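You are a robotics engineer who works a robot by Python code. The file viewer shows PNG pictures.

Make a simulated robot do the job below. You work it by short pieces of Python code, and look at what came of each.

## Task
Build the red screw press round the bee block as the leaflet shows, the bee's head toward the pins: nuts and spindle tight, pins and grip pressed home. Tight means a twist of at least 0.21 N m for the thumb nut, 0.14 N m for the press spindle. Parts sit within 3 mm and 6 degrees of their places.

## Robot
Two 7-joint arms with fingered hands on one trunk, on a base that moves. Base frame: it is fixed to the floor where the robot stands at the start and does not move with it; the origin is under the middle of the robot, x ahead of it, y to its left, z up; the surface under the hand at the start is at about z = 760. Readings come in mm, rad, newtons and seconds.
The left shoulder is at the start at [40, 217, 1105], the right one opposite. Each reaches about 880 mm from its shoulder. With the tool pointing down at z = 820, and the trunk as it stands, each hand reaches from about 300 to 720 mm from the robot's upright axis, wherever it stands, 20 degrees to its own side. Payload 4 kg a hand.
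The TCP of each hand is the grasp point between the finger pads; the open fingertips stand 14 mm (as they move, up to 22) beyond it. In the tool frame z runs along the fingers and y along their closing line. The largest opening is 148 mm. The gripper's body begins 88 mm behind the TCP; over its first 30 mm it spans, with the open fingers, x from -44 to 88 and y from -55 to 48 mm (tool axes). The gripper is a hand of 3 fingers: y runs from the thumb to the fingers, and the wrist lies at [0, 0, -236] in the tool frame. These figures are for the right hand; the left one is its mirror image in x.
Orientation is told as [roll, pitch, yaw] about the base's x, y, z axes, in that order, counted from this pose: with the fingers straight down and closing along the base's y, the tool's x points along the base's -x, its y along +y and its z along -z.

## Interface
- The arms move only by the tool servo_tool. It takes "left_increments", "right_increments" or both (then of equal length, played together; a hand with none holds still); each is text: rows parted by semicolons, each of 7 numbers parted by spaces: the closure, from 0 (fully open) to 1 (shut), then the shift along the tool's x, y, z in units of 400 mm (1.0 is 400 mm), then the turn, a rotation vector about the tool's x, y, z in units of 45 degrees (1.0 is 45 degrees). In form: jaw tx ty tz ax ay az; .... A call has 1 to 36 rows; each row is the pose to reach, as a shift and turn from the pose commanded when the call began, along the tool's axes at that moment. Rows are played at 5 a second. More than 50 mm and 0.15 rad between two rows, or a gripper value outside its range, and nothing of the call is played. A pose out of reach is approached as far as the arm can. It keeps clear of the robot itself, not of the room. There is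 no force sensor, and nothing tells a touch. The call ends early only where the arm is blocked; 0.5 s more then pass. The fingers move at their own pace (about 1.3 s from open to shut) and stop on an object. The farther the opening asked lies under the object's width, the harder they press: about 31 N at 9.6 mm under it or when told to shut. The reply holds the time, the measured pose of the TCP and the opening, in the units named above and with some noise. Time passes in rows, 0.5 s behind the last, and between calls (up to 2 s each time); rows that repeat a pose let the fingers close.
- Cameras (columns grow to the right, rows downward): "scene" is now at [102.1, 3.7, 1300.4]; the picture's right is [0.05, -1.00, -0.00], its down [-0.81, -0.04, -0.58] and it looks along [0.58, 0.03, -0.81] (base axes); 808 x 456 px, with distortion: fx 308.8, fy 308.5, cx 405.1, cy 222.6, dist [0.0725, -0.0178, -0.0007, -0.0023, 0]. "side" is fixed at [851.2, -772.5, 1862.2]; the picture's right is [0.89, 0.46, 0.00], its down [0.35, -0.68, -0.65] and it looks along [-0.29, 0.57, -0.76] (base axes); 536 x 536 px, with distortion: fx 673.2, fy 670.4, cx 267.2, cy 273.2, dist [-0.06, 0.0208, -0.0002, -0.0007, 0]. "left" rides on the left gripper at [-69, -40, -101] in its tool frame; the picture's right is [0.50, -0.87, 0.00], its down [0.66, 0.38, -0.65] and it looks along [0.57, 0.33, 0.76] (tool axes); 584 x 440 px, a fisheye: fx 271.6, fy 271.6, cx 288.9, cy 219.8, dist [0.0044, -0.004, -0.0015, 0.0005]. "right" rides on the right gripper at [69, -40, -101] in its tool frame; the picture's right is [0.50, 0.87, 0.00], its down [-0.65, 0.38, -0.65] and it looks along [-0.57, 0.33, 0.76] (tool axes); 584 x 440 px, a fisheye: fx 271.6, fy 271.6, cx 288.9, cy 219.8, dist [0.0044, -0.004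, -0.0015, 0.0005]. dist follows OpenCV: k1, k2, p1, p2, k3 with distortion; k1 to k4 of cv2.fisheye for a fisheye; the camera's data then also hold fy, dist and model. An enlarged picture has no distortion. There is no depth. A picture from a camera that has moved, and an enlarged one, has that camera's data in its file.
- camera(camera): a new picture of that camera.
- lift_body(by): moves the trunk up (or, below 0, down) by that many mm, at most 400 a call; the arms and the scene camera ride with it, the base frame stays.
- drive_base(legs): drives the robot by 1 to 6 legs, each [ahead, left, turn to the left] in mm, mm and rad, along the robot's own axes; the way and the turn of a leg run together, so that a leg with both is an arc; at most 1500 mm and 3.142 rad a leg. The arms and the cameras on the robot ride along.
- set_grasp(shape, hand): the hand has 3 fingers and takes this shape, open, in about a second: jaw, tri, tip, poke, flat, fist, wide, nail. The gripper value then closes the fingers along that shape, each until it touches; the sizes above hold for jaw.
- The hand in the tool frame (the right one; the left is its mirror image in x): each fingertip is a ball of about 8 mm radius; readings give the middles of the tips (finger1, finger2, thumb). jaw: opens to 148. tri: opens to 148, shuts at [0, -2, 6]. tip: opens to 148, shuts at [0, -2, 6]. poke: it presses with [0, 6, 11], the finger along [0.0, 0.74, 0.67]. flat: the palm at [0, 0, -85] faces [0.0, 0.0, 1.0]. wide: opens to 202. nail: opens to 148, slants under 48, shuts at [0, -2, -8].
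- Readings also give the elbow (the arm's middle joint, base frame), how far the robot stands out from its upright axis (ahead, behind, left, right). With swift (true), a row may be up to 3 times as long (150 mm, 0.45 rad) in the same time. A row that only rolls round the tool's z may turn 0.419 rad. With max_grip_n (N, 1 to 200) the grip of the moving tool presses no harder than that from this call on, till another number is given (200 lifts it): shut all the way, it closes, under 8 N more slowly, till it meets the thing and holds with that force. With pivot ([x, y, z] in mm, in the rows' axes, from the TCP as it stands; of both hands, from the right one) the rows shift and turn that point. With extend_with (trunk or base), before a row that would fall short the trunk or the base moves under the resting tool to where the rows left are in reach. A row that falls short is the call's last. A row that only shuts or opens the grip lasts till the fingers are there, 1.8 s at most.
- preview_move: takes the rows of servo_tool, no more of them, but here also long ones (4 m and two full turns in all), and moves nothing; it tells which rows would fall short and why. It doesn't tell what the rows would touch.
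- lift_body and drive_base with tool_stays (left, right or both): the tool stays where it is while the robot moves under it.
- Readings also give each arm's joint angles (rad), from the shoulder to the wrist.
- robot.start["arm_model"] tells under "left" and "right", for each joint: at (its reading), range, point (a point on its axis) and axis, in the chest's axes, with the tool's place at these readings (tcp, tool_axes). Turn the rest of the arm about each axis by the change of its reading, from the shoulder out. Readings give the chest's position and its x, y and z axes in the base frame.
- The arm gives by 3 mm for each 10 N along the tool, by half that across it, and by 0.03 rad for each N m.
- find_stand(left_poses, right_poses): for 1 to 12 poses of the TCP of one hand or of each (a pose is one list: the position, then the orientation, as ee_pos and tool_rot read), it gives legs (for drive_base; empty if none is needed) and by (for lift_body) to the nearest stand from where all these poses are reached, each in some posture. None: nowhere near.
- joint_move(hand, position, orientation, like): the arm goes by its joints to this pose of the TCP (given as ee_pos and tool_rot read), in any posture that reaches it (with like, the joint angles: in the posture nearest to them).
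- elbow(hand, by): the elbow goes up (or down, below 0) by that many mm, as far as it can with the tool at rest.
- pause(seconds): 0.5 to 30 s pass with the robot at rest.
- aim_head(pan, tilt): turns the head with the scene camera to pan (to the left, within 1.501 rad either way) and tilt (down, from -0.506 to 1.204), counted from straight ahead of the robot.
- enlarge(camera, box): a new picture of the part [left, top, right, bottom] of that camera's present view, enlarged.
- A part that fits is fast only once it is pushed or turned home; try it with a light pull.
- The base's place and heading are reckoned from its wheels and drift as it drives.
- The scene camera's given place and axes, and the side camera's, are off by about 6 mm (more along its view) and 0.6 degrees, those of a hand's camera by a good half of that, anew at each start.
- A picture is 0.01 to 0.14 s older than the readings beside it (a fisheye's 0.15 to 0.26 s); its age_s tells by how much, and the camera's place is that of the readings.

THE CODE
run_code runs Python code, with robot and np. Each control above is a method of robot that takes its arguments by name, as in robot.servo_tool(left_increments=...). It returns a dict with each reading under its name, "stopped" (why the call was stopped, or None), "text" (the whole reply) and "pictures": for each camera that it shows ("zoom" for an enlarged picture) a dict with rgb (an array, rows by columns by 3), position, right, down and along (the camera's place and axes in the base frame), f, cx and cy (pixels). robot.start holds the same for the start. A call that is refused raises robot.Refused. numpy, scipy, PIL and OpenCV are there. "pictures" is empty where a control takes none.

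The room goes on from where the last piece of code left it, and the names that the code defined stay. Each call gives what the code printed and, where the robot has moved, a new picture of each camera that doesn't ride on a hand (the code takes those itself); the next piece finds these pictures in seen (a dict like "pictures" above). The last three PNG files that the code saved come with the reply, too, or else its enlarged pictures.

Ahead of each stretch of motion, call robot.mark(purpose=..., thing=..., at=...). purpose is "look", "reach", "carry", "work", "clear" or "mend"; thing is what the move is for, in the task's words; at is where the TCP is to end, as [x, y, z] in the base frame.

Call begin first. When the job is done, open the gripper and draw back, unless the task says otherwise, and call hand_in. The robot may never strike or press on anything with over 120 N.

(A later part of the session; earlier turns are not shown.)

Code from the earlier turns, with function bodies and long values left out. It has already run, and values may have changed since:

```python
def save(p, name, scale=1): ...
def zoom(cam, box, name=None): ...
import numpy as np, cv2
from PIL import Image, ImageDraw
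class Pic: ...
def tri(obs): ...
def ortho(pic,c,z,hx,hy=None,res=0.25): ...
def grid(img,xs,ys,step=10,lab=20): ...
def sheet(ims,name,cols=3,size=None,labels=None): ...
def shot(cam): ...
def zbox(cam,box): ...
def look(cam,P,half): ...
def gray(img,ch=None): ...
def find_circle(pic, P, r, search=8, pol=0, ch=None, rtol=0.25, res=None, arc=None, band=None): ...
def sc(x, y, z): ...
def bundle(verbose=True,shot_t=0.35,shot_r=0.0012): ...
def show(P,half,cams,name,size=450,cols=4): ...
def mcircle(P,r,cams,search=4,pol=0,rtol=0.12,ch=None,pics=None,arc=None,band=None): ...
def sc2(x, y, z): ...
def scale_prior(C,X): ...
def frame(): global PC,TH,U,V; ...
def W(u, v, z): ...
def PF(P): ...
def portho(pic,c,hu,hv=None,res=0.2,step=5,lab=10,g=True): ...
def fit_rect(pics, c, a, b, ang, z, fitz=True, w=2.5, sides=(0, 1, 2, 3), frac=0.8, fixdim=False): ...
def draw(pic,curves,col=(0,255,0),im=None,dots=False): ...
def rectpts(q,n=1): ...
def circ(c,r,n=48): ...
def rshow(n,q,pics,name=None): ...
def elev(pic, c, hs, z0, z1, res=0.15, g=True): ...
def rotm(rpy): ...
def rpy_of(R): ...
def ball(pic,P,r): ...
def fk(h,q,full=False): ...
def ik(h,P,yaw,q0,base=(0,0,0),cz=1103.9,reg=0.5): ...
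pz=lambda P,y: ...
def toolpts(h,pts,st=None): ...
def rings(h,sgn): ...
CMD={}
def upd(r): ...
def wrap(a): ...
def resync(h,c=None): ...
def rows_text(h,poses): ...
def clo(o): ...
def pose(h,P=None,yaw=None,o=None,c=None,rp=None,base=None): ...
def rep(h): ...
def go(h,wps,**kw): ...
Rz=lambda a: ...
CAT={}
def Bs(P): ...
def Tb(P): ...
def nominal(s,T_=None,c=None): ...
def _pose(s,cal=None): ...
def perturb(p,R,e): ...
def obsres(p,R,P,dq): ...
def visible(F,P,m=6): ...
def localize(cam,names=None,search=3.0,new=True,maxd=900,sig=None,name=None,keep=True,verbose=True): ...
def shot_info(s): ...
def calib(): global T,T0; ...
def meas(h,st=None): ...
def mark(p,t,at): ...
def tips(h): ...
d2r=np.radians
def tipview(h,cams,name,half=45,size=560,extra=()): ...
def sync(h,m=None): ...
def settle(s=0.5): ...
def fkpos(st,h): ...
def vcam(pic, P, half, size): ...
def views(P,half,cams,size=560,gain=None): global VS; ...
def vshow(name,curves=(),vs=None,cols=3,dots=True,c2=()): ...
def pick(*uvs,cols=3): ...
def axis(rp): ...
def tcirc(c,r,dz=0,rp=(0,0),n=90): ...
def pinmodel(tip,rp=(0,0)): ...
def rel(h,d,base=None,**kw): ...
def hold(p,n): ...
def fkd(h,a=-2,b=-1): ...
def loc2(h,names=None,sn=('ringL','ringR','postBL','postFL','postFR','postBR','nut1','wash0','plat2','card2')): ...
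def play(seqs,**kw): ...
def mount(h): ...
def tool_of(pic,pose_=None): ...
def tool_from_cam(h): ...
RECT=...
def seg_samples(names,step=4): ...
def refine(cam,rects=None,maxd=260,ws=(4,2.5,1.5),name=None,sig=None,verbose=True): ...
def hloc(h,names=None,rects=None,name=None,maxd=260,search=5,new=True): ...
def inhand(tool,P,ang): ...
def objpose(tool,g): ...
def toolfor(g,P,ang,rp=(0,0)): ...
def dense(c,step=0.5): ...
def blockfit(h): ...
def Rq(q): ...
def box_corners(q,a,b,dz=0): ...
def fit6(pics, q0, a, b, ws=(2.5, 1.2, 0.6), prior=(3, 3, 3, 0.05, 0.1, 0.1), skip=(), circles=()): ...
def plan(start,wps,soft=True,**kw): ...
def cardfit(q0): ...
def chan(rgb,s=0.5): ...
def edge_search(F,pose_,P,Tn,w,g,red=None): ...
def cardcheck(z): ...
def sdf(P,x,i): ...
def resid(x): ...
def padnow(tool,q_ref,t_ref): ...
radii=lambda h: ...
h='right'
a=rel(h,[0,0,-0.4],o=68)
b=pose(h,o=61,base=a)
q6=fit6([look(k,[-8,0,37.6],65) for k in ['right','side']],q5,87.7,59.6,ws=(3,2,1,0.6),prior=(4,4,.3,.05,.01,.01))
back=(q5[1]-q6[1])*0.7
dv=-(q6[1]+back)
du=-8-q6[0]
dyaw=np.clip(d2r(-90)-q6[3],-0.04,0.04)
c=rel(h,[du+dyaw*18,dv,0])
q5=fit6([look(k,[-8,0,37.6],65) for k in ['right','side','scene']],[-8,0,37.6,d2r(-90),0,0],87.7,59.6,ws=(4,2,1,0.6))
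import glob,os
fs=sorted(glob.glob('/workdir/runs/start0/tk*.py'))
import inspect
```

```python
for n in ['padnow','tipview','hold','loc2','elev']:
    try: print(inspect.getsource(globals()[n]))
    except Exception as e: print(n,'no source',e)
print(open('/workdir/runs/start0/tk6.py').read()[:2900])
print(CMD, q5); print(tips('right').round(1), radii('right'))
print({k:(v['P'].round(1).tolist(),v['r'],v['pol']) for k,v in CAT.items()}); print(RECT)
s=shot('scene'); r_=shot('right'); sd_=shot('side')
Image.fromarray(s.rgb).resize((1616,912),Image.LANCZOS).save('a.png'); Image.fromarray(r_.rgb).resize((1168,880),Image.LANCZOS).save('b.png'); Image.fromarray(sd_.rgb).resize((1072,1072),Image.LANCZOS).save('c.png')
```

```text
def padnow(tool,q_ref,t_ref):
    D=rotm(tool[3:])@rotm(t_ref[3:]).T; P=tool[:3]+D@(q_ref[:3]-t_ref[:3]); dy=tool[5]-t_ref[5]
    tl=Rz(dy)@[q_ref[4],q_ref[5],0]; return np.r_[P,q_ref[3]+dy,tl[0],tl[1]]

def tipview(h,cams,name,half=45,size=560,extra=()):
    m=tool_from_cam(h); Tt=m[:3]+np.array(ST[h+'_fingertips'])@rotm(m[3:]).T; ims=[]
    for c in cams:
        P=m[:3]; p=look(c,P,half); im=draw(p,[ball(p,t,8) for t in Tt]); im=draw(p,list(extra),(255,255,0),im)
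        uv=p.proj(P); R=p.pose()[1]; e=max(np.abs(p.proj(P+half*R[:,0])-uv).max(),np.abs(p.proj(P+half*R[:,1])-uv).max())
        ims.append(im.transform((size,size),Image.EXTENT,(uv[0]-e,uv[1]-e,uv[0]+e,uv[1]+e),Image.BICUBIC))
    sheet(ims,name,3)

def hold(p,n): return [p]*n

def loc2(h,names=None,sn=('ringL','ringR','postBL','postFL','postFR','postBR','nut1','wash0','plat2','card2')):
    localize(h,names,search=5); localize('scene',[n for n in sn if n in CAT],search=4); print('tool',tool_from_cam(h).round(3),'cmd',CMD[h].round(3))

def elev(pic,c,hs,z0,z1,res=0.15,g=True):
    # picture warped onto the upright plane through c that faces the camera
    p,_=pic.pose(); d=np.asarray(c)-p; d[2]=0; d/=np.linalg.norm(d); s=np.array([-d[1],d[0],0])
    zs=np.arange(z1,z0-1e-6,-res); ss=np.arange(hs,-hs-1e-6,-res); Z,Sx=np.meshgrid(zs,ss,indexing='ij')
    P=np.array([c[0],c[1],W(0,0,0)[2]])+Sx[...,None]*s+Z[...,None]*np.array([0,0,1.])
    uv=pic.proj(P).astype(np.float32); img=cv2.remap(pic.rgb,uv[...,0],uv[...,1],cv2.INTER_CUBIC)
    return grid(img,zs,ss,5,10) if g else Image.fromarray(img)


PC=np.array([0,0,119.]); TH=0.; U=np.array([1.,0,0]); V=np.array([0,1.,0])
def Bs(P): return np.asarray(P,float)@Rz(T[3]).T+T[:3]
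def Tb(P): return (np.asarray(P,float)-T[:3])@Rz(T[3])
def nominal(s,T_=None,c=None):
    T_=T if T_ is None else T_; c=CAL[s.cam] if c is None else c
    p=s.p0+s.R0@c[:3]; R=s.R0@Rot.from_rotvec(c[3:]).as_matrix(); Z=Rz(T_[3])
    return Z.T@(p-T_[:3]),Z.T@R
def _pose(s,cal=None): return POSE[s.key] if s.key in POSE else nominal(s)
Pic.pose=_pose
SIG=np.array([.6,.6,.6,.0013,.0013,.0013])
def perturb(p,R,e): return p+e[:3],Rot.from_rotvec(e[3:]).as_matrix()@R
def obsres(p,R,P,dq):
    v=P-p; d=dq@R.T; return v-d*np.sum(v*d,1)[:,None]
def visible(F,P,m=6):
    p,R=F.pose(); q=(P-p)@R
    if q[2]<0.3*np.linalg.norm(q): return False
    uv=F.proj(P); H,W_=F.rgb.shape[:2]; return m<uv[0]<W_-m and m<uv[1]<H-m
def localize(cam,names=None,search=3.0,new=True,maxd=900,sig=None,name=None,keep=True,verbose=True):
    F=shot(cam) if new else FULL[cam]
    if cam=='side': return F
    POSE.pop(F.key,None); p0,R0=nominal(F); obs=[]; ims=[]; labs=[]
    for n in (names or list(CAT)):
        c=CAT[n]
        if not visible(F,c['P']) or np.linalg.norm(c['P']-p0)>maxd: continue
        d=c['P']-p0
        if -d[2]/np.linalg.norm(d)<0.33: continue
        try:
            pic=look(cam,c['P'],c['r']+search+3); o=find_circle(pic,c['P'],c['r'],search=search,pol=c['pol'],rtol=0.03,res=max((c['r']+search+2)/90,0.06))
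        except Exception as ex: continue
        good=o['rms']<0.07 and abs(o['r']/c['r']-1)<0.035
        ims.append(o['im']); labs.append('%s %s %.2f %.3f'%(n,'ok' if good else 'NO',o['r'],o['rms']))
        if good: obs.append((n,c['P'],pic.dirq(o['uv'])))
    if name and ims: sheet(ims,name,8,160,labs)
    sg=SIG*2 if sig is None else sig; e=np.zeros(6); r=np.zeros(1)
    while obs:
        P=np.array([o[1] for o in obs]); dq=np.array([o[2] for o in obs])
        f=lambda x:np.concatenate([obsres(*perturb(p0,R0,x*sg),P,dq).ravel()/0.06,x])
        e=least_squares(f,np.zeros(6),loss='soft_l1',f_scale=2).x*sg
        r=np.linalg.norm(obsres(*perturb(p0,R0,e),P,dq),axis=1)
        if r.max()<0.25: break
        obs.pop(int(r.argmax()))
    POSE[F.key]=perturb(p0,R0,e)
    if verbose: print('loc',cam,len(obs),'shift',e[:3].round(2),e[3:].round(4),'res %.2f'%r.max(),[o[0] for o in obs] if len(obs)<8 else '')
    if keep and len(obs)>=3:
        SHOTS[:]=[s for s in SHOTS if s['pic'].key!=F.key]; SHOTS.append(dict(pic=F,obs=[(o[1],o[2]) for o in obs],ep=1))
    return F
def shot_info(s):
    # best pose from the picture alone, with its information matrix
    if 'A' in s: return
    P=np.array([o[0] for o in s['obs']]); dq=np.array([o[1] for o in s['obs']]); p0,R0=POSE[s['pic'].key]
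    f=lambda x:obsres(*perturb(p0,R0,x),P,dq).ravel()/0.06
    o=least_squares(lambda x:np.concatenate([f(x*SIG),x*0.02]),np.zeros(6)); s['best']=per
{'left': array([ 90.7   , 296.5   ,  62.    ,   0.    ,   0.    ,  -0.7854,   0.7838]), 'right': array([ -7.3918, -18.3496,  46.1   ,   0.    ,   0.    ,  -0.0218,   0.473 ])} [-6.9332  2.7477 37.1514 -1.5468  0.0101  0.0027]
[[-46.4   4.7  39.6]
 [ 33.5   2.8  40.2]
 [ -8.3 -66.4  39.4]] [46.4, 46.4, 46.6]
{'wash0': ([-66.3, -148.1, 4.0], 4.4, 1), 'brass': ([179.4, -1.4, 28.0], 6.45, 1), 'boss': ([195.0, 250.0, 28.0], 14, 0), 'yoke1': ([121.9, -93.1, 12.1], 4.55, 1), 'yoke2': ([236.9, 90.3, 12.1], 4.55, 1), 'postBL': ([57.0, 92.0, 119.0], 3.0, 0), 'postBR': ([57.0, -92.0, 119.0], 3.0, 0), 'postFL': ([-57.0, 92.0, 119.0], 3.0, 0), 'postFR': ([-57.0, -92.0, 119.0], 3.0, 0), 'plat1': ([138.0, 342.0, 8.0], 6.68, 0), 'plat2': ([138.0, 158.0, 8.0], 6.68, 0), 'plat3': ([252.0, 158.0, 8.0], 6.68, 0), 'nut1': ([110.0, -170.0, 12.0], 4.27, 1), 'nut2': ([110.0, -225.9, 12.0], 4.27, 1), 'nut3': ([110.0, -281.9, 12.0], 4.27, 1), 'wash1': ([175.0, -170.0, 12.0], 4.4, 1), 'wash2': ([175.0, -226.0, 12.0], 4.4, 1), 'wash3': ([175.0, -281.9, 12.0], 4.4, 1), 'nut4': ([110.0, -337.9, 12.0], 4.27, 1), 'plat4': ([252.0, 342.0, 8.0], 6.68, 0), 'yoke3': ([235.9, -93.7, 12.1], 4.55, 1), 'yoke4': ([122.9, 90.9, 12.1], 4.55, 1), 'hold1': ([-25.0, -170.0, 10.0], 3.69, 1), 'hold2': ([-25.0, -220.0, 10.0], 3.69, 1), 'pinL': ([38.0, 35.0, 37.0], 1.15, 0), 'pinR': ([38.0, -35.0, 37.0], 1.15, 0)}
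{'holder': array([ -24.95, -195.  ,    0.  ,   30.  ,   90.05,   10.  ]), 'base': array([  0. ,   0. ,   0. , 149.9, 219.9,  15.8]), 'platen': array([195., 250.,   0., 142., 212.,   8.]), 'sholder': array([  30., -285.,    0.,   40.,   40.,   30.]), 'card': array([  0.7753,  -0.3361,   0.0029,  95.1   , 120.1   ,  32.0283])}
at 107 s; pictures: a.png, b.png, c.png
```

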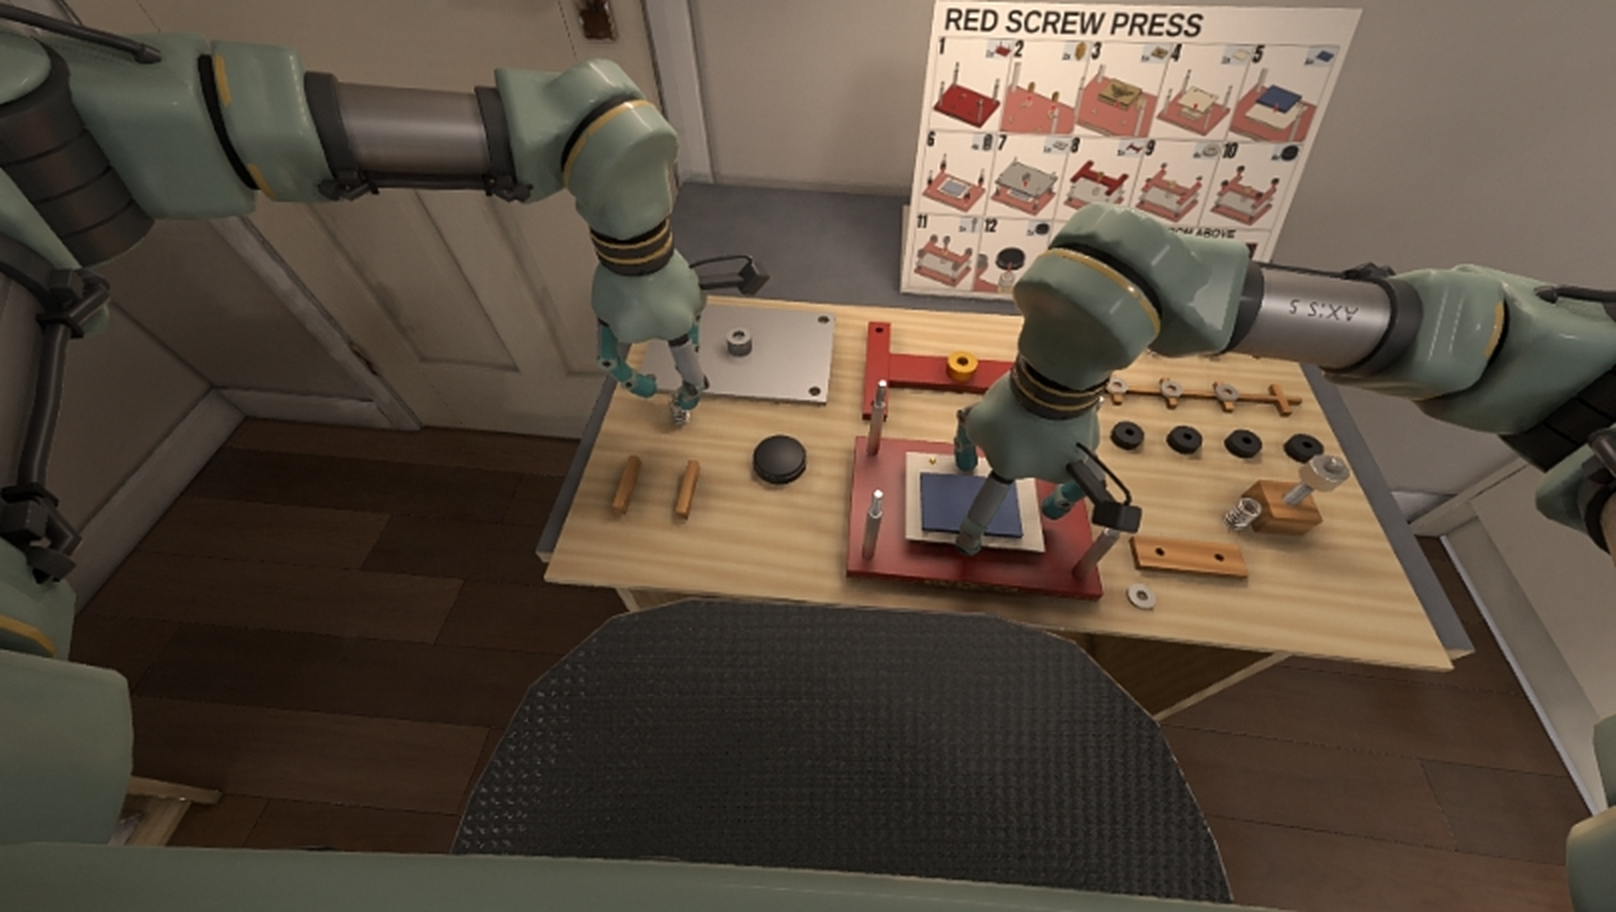

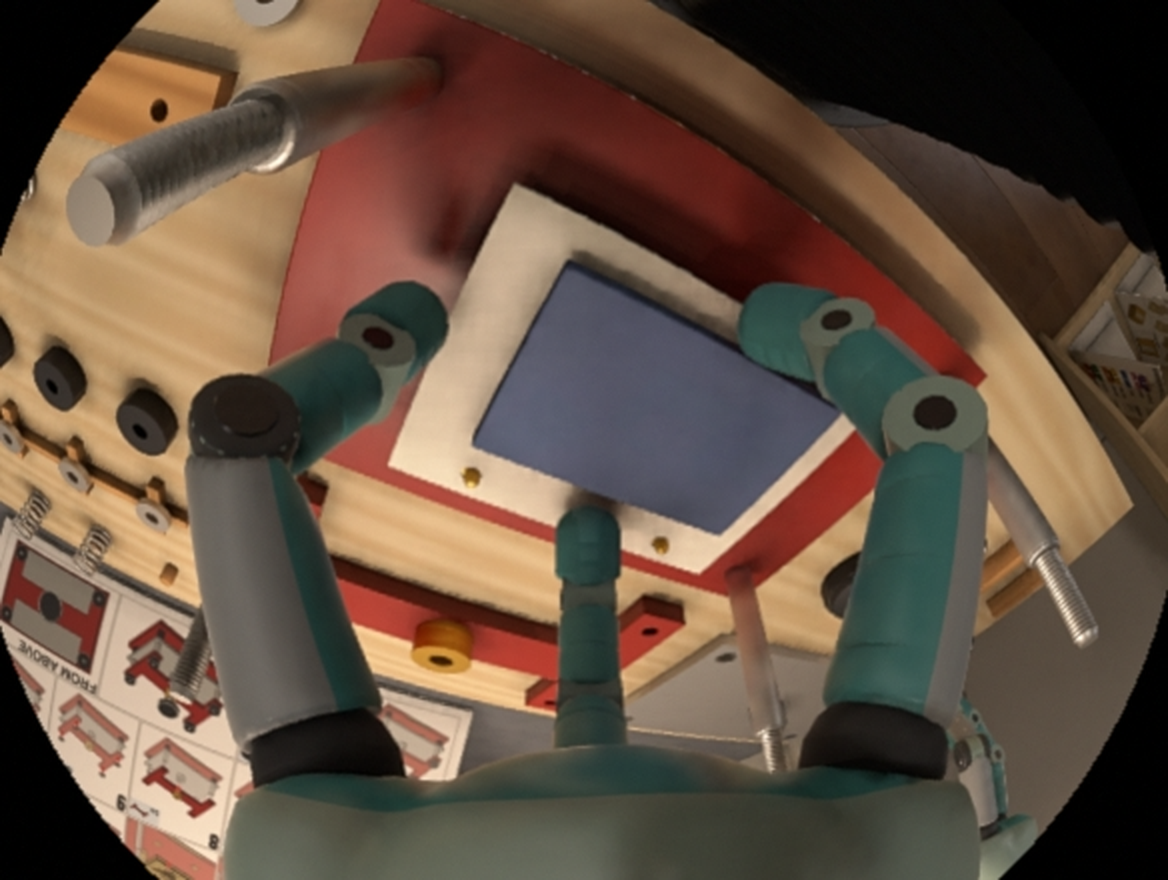

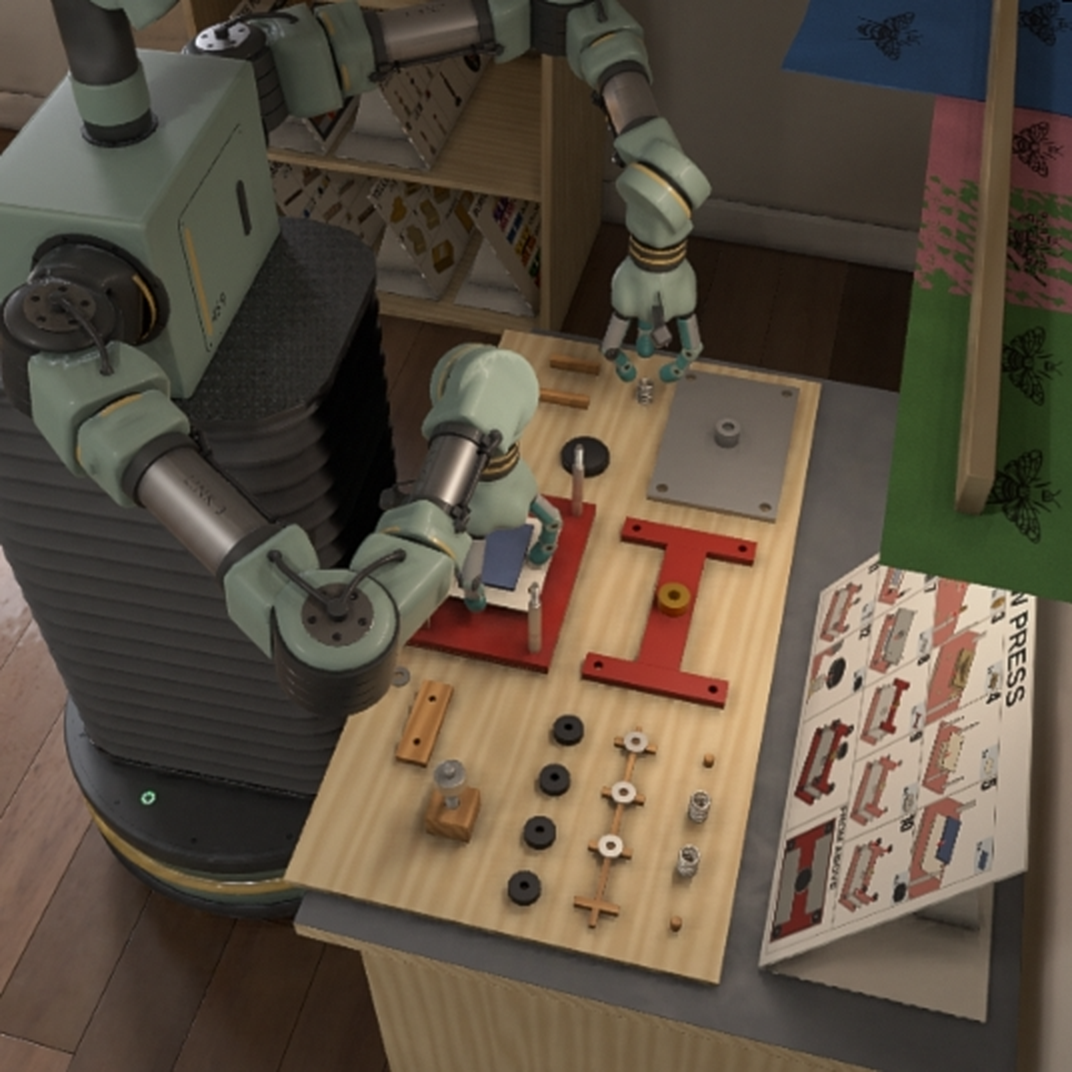

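```python
h='right'
p1=pose(h,o=61); p2=rel(h,[-1.0,-4.3,0],base=p1)
mark('mend','blue pad',p2)
rows=[p1]+plan(p1,[p2],v=3)
play({h:rows},max_grip_n=3); rep(h); print(len(rows),radii(h))
m=hloc(h,['postBL','postBR','postFL','postFR','pinL','pinR','brass','hold1','wash0'],['base','card','holder'])
localize('scene',['postBL','postFL','pinL','brass','yoke4','plat2','plat3','nut1','nut2','wash0','hold1','hold2'])
Pp=np.array([-8,-3,37.5]); vs=views(Pp,70,['right','scene'],size=700)
q0=q5.copy(); q0[:2]=[-7.9,-3.8]
q6=fit6(vs,q0,87.7,59.6,ws=(3,1.5,0.8,0.5))
vshow('a.png',[dense(box_corners(q6,87.7,59.6,0)[0])] if False else [],cols=2)
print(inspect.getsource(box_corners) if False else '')
```

```text
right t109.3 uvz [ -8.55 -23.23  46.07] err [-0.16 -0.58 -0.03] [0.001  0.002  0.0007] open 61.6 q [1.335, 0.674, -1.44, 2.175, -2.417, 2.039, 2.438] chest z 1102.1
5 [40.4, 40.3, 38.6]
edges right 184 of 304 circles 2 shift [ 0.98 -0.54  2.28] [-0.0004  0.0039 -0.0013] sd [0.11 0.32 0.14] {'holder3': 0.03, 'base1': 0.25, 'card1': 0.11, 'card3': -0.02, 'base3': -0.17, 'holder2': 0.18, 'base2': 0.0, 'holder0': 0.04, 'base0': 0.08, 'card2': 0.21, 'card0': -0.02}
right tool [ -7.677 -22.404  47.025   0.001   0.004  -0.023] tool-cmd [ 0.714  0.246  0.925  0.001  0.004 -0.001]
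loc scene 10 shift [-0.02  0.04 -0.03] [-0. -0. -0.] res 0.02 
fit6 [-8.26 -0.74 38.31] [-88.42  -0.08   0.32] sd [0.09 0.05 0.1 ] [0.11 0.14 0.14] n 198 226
at 109 s; pictures: scene, side, a.png
```

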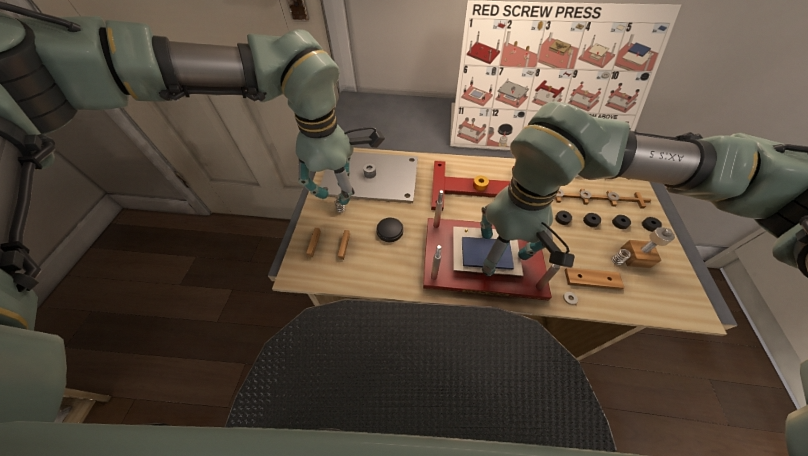

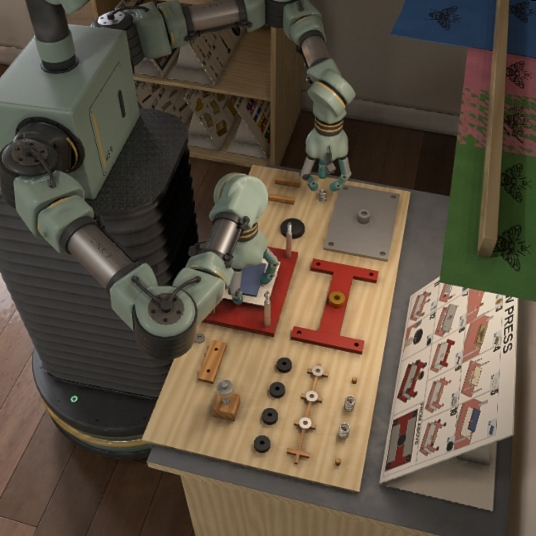

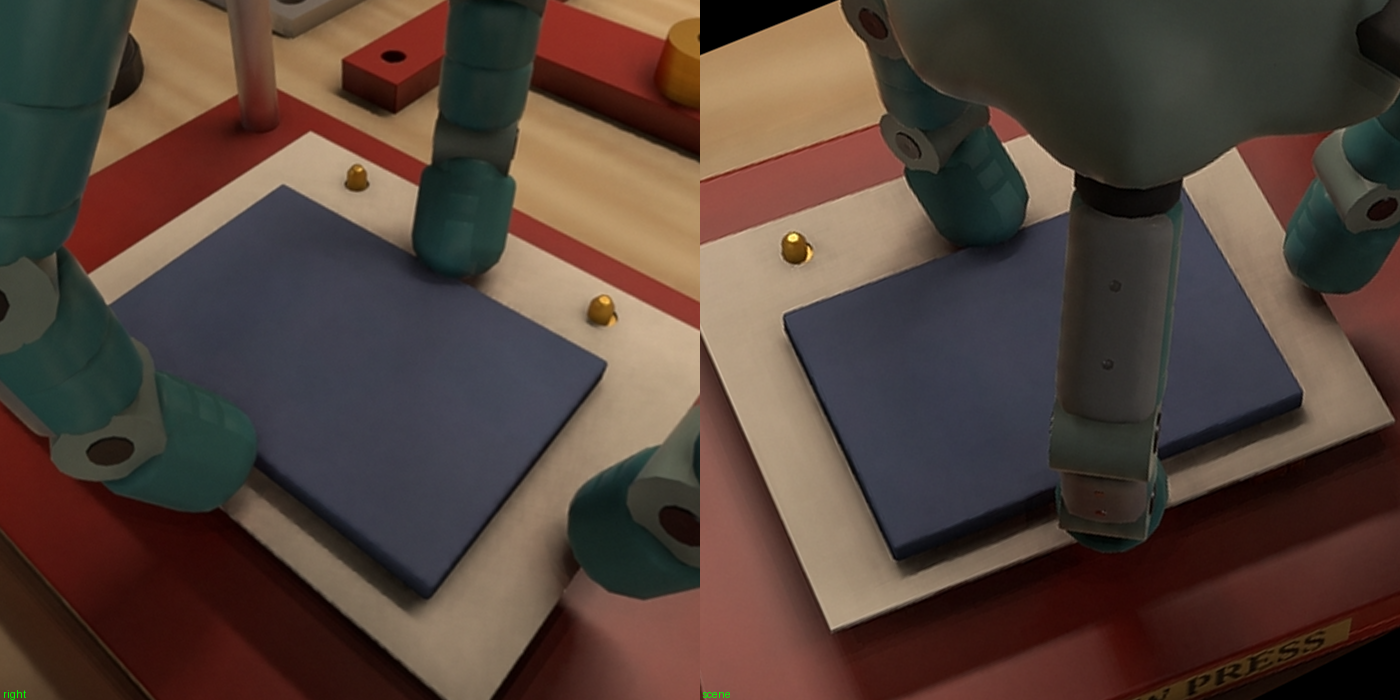

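```python
p1=rel(h,[0,-1.2,-0.4],o=70)
mark('clear','blue pad',p1)
play({h:plan(CMD[h],[p1],v=3)},max_grip_n=3); rep(h); print(radii(h))
m=hloc(h,['postBL','postBR','postFL','postFR','pinL','pinR','brass','hold1','wash0'],['base','card','holder'])
localize('scene',['postBL','postFL','pinL','brass','yoke4','plat2','plat3','nut1','nut2','wash0','hold1','hold2'])
vs=views(Pp,70,['right','scene'],size=700)
q7=fit6(vs,q6,87.7,59.6,ws=(3,1.5,0.8,0.5))
vshow('a.png',[],cols=2)
```

```text
right t110.5 uvz [ -6.48 -25.77  45.77] err [ 1.92 -1.92  0.07] [-0.001   0.002   0.0007] open 68.6 q [1.335, 0.679, -1.442, 2.176, -2.417, 2.037, 2.435] chest z 1102.1
[42.9, 42.1, 42.7]
edges right 123 of 305 circles 3 shift [0.06 0.08 0.19] [0.0001 0.0001 0.0013] sd [0.07 0.14 0.11] {'holder3': 0.01, 'base1': 0.22, 'card3': -0.34, 'holder2': 0.15, 'base2': 0.05, 'holder0': 0.02, 'base0': -0.11, 'card0': -0.12}
right tool [ -7.618 -24.898  45.948   0.001   0.001  -0.021] tool-cmd [ 0.773 -1.048  0.248  0.001  0.001  0.   ]
loc scene 10 shift [-0.    0.08 -0.03] [-0.  0. -0.] res 0.02 
fit6 [-7.71 -2.03 37.53] [-88.4    0.14   0.26] sd [0.07 0.05 0.09] [0.1  0.12 0.12] n 227 233
at 111 s; pictures: scene, side, a.png
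```

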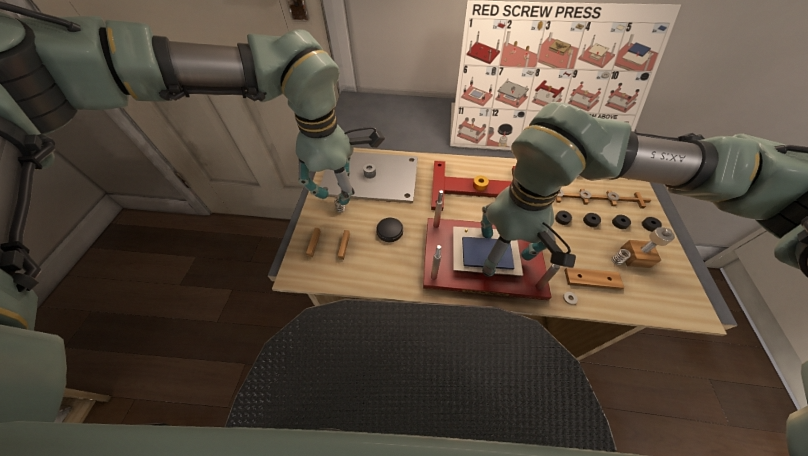

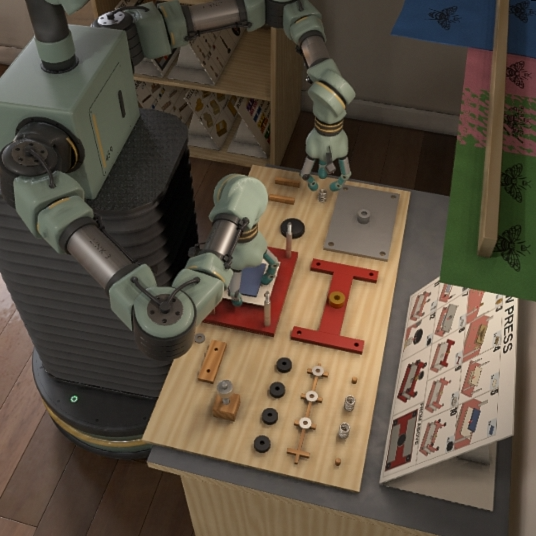

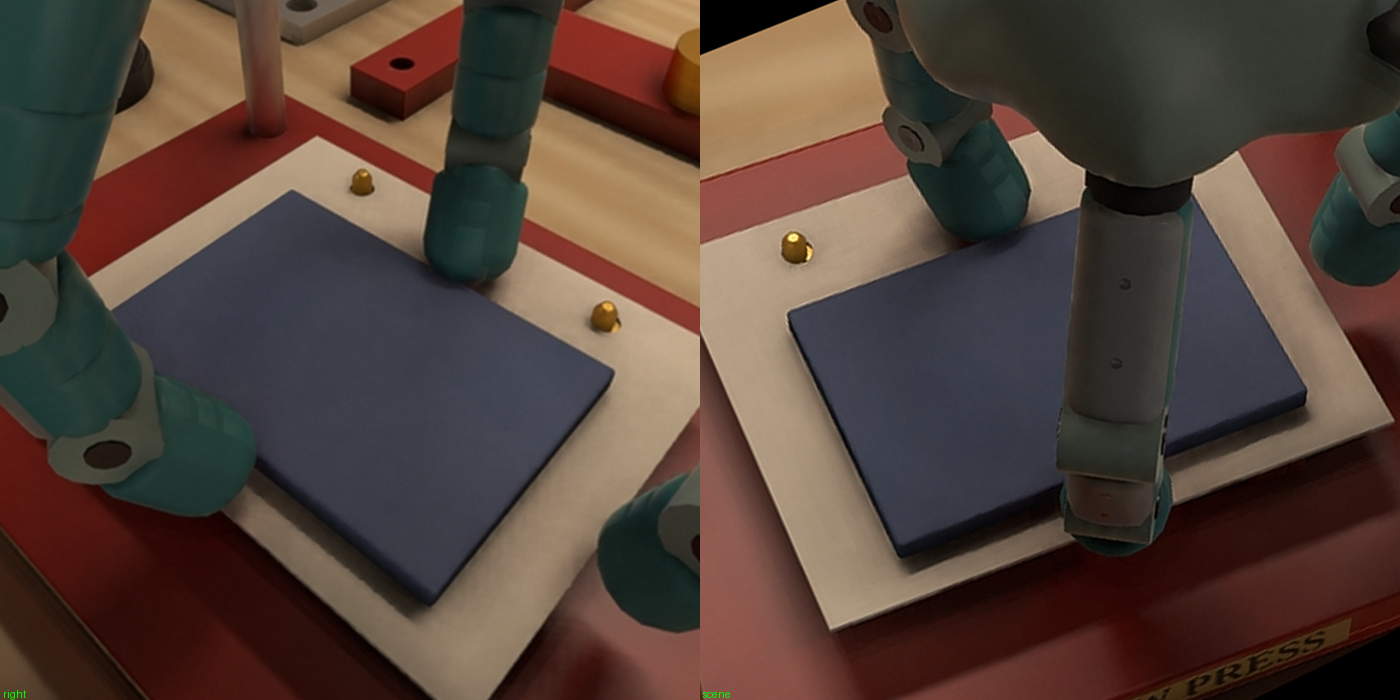

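```python
p1=pose(h,o=78)
mark('clear','blue pad',p1)
play({h:[p1]},max_grip_n=3); rep(h); print(radii(h))
m=hloc(h,['postBL','postBR','postFL','postFR','pinL','pinR','brass','hold1','wash0'],['base','card','holder'])
localize('scene',['postBL','postFL','pinL','brass','yoke4','plat2','plat3','nut1','nut2','wash0','hold1','hold2'])
vs=views(Pp,70,['right','scene'],size=700)
q8=fit6(vs,q7,87.7,59.6,ws=(3,1.5,0.8,0.5))
vshow('a.png',[],cols=2)
```

```text
right t111.2 uvz [ -6.62 -25.94  45.47] err [ 1.77 -2.09 -0.23] [-0.001   0.002  -0.0003] open 77.8 q [1.335, 0.677, -1.442, 2.176, -2.419, 2.037, 2.435] chest z 1102.0
[47.1, 47.3, 47.0]
edges right 133 of 305 circles 3 shift [ 0.19 -0.11  0.12] [0.0001 0.     0.0015] sd [0.07 0.13 0.1 ] {'holder3': 0.01, 'base1': 0.22, 'card3': -0.28, 'base3': -0.33, 'holder2': 0.14, 'base2': 0.08, 'holder0': -0.03, 'base0': -0.12, 'card0': -0.25}
right tool [ -7.544 -25.177  45.657   0.001   0.001  -0.022] tool-cmd [ 0.848 -1.328 -0.043  0.001  0.001 -0.   ]
loc scene 10 shift [ 0.02  0.   -0.05] [-0.  0. -0.] res 0.02 
fit6 [-7.82 -1.95 37.63] [-88.42   0.12   0.25] sd [0.06 0.04 0.09] [0.09 0.12 0.1 ] n 249 258
at 111 s; pictures: scene, side, a.png
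```

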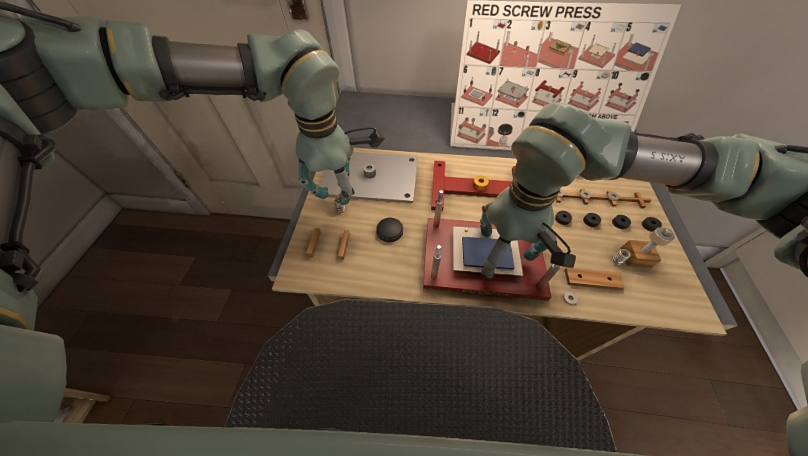

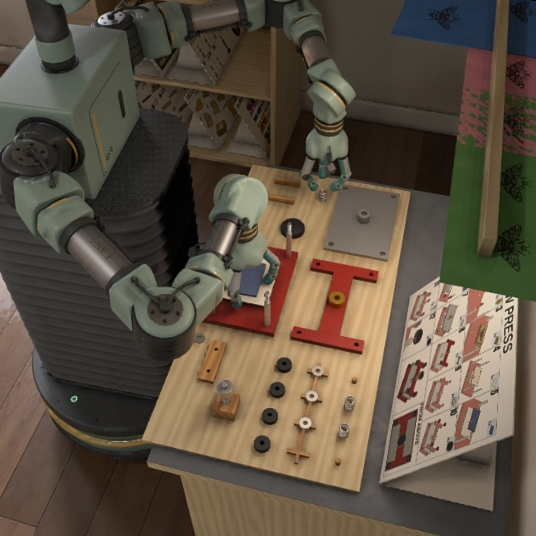

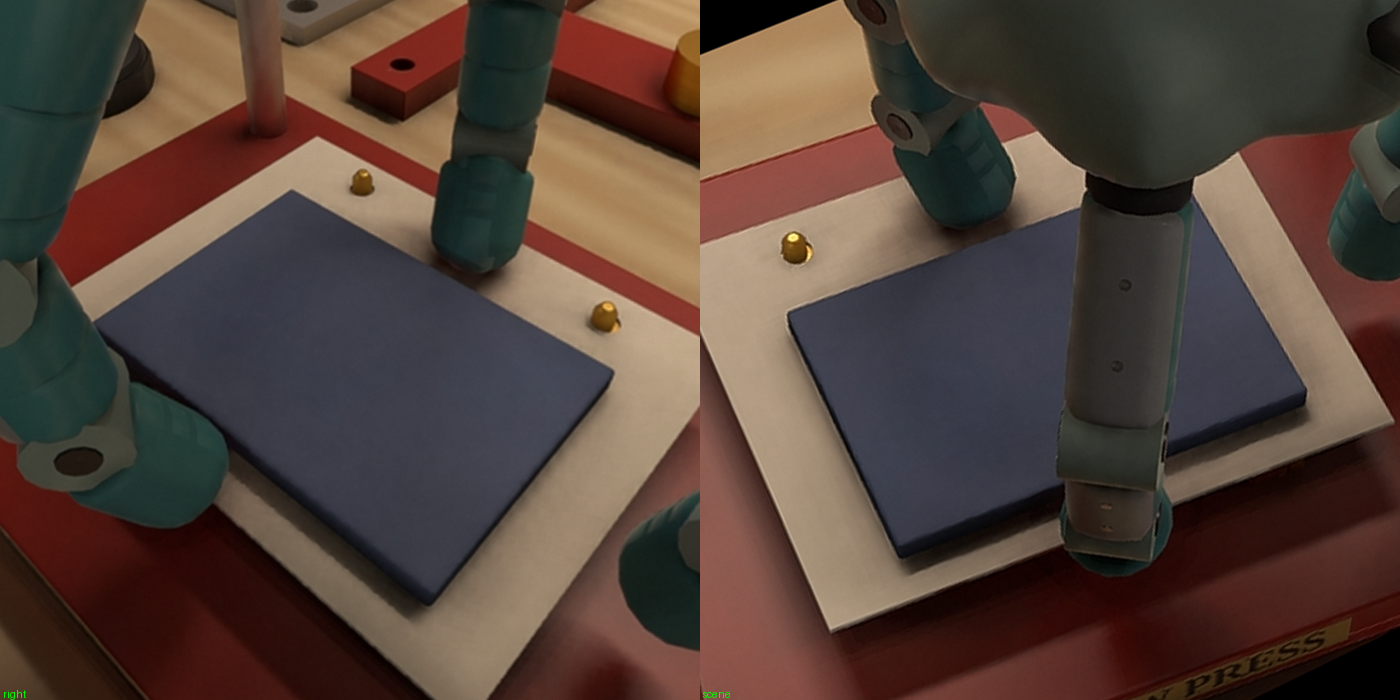

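```python
QPAD=q8.copy()
m=hloc('left',['boss','plat1','plat2','plat3','plat4','yoke2','yoke4','postBL','postFL','brass'],['platen','base'],name='c.png',maxd=300)
D0=np.array([90.7,296.5,0])
def sprcurves(c,z0=0,rp=(0,0),H=30):
    c=np.array([c[0],c[1],z0],float); return [tcirc(c,9,H,rp),tcirc(c,9,0,rp)]
views(D0+[0,0,15],28,['left','scene','side'],size=520); vshow('a.png',sprcurves(D0))
C0=np.array([20,-249,0.])
views(C0+[0,-8,15],40,['right','scene','side'],size=520); vshow('b.png',sprcurves(C0)+[dense(rectpts(RECT['sholder']))])
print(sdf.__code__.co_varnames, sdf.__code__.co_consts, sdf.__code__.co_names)
```

```text
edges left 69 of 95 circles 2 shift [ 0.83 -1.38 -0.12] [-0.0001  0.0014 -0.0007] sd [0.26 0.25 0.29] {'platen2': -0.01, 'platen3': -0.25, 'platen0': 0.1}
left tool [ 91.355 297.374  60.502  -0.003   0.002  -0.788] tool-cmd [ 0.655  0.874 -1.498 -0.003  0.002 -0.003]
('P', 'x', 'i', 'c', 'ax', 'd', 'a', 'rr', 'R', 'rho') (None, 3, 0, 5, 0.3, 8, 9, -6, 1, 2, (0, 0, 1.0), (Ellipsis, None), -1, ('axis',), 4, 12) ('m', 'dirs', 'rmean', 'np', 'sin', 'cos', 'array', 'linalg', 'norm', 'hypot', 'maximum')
at 111 s; pictures: c.png, a.png, b.png
```

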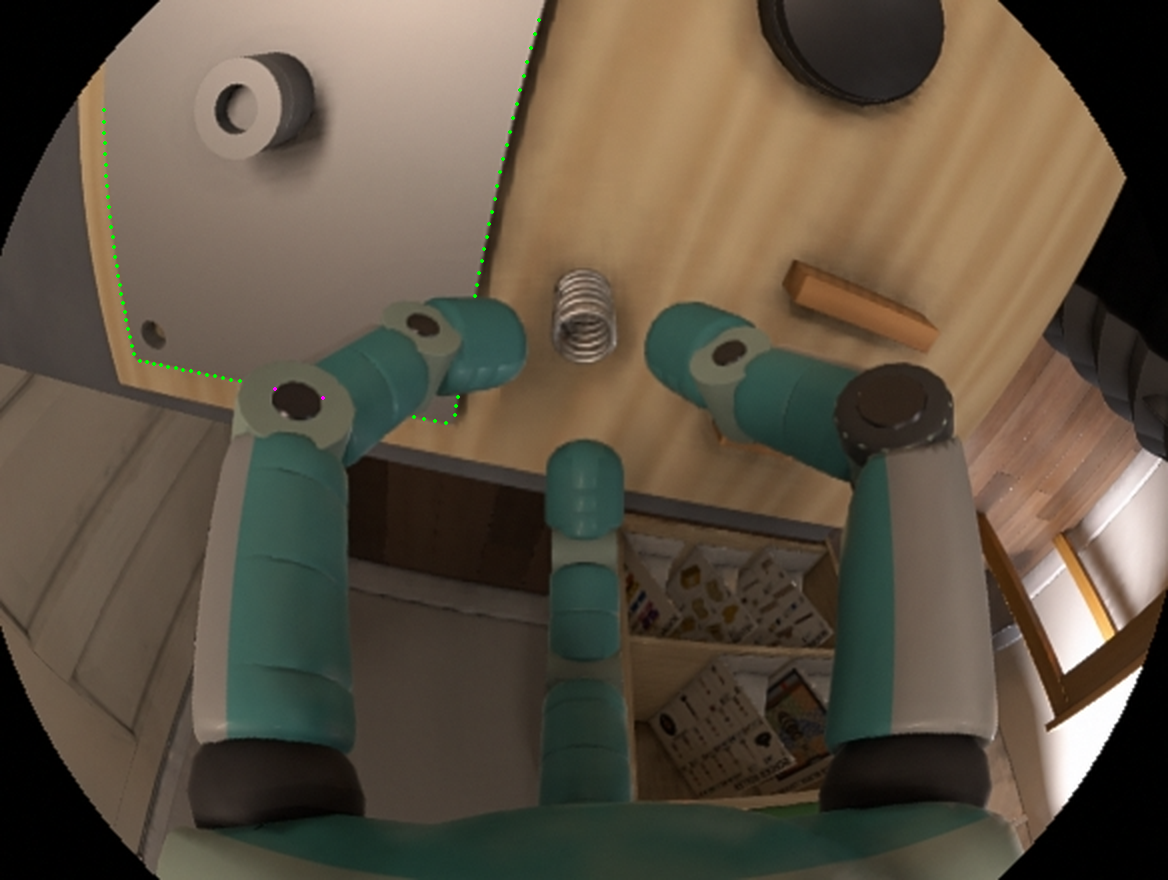

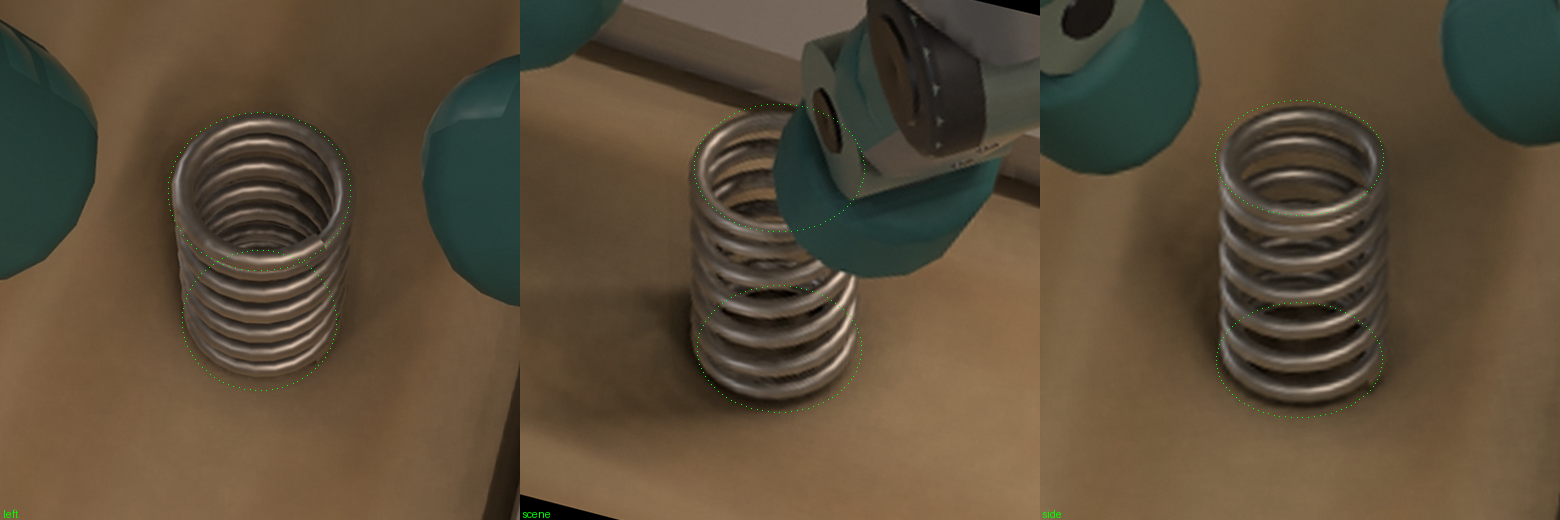

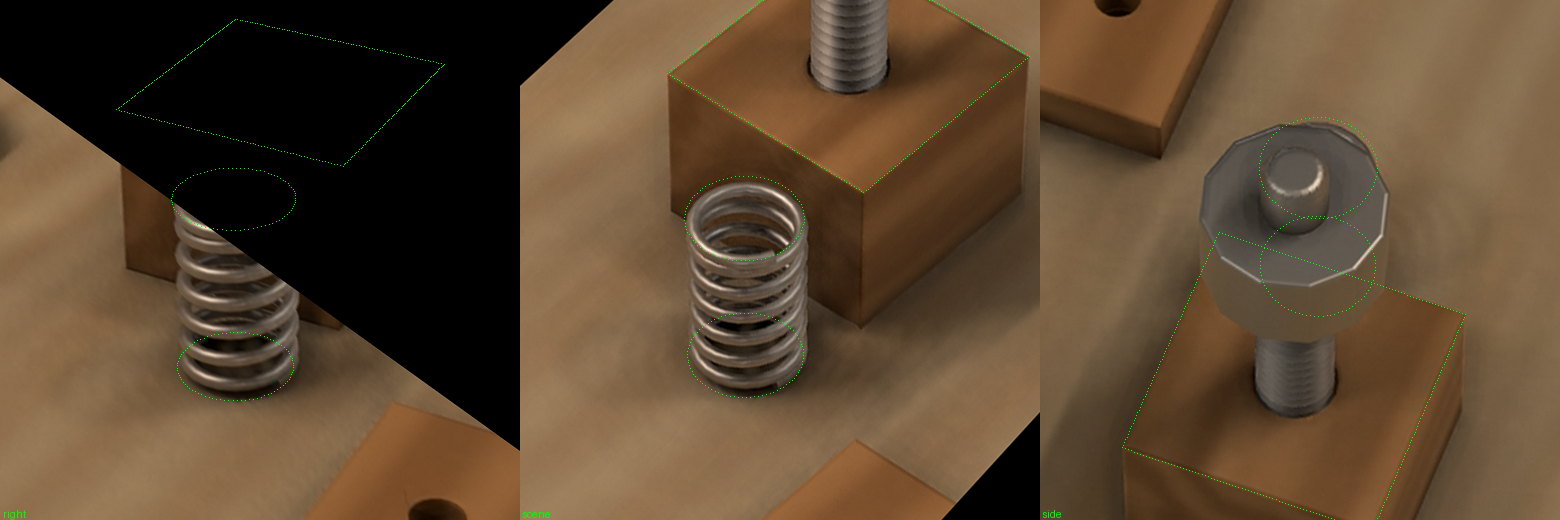

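```python
A0=np.array([245,-226,0.]); B0=np.array([245,-282,0.])
h='right'
w1=pose(h,[-8.4,-23.9,75],o=78); w2=pose(h,[0,-32,152],d2r(8),o=62); w3=pose(h,[120,-128,152],d2r(30),o=32); w4=pose(h,[245,-226,88],d2r(45),o=32); w5=pose(h,[245,-226,27],d2r(45),o=32)
sr=plan(CMD[h],[w1,w2,w3,w4,w5])
pl=rel('left',[-0.65,-0.85,-33.8]); sl=plan(CMD['left'],[pl],v=20)
sl=[CMD['left'].copy()]*(len(sr)-len(sl))+sl
pv=robot.preview_move(right_increments=rows_text(h,sr)); print(pv['text'][:400],len(sr))
mark('reach','spring',w5)
play({'right':sr,'left':sl},max_grip_n=6); rep('right'); rep('left')
mr=hloc('right',['wash1','wash2','wash3','nut1','nut2','nut3','nut4','yoke1','yoke3','brass'],['sholder'],name='c.png',maxd=300)
ml=hloc('left',['boss','plat1','plat2','plat3','plat4','yoke2','yoke4'],['platen'],maxd=300)
localize('scene',['postBL','postFL','postFR','postBR','pinL','pinR','brass','yoke4','plat2','plat3','nut1','nut2','wash0','hold1','hold2'])
views(A0+[0,0,20],32,['right','scene','side'],size=520); vshow('a.png',sprcurves(A0))
views(D0+[0,0,20],32,['left','scene','side'],size=520); vshow('b.png',sprcurves(D0))
```

```text
every row is in reach
right fingertips at the last pose, as now bent (base frame): [[672.0, -197.0, 791.0], [716.0, -128.0, 791.0], [754.0, -200.0, 791.0]] 16
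right t115.4 uvz [ 246.86 -226.33   27.17] err [ 1.86 -0.33  0.17] [ 0.003  -0.001   0.0015] open 31.2 q [1.484, 0.586, -1.639, 0.81, -2.07, 1.719, 0.527] chest z 1101.8
left t115.4 uvz [ 91.94 296.17  28.47] err [1.89 0.52 0.27] [-0.001   0.     -0.0007] open 31.0 q [1.63, 0.59, -1.873, 1.714, -2.014, 1.543, -1.738] chest z 1101.8
edges right 0 of 0 circles 6 shift [ 1.08  0.52 -1.04] [0.0007 0.0006 0.0002] sd [0.14 0.13 0.21] {}
right tool [ 246.845 -226.419   24.966    0.002   -0.002    0.787] tool-cmd [ 1.845 -0.419 -2.034  0.002 -0.002  0.002]
edges left 67 of 87 circles 3 shift [-0.13  0.29 -1.68] [ 0.0005 -0.0023 -0.0008] sd [0.19 0.2  0.19] {'platen2': -0.19, 'platen3': -0.23, 'platen0': -0.01}
left tool [ 91.969 296.826  27.357  -0.001   0.001  -0.787] tool-cmd [ 1.919  1.176 -0.843 -0.001  0.001 -0.002]
loc scene 12 shift [ 0.07  0.04 -0.01] [-0.      0.0001  0.    ] res 0.02
at 115 s; pictures: scene, side, c.png, a.png, b.png
```

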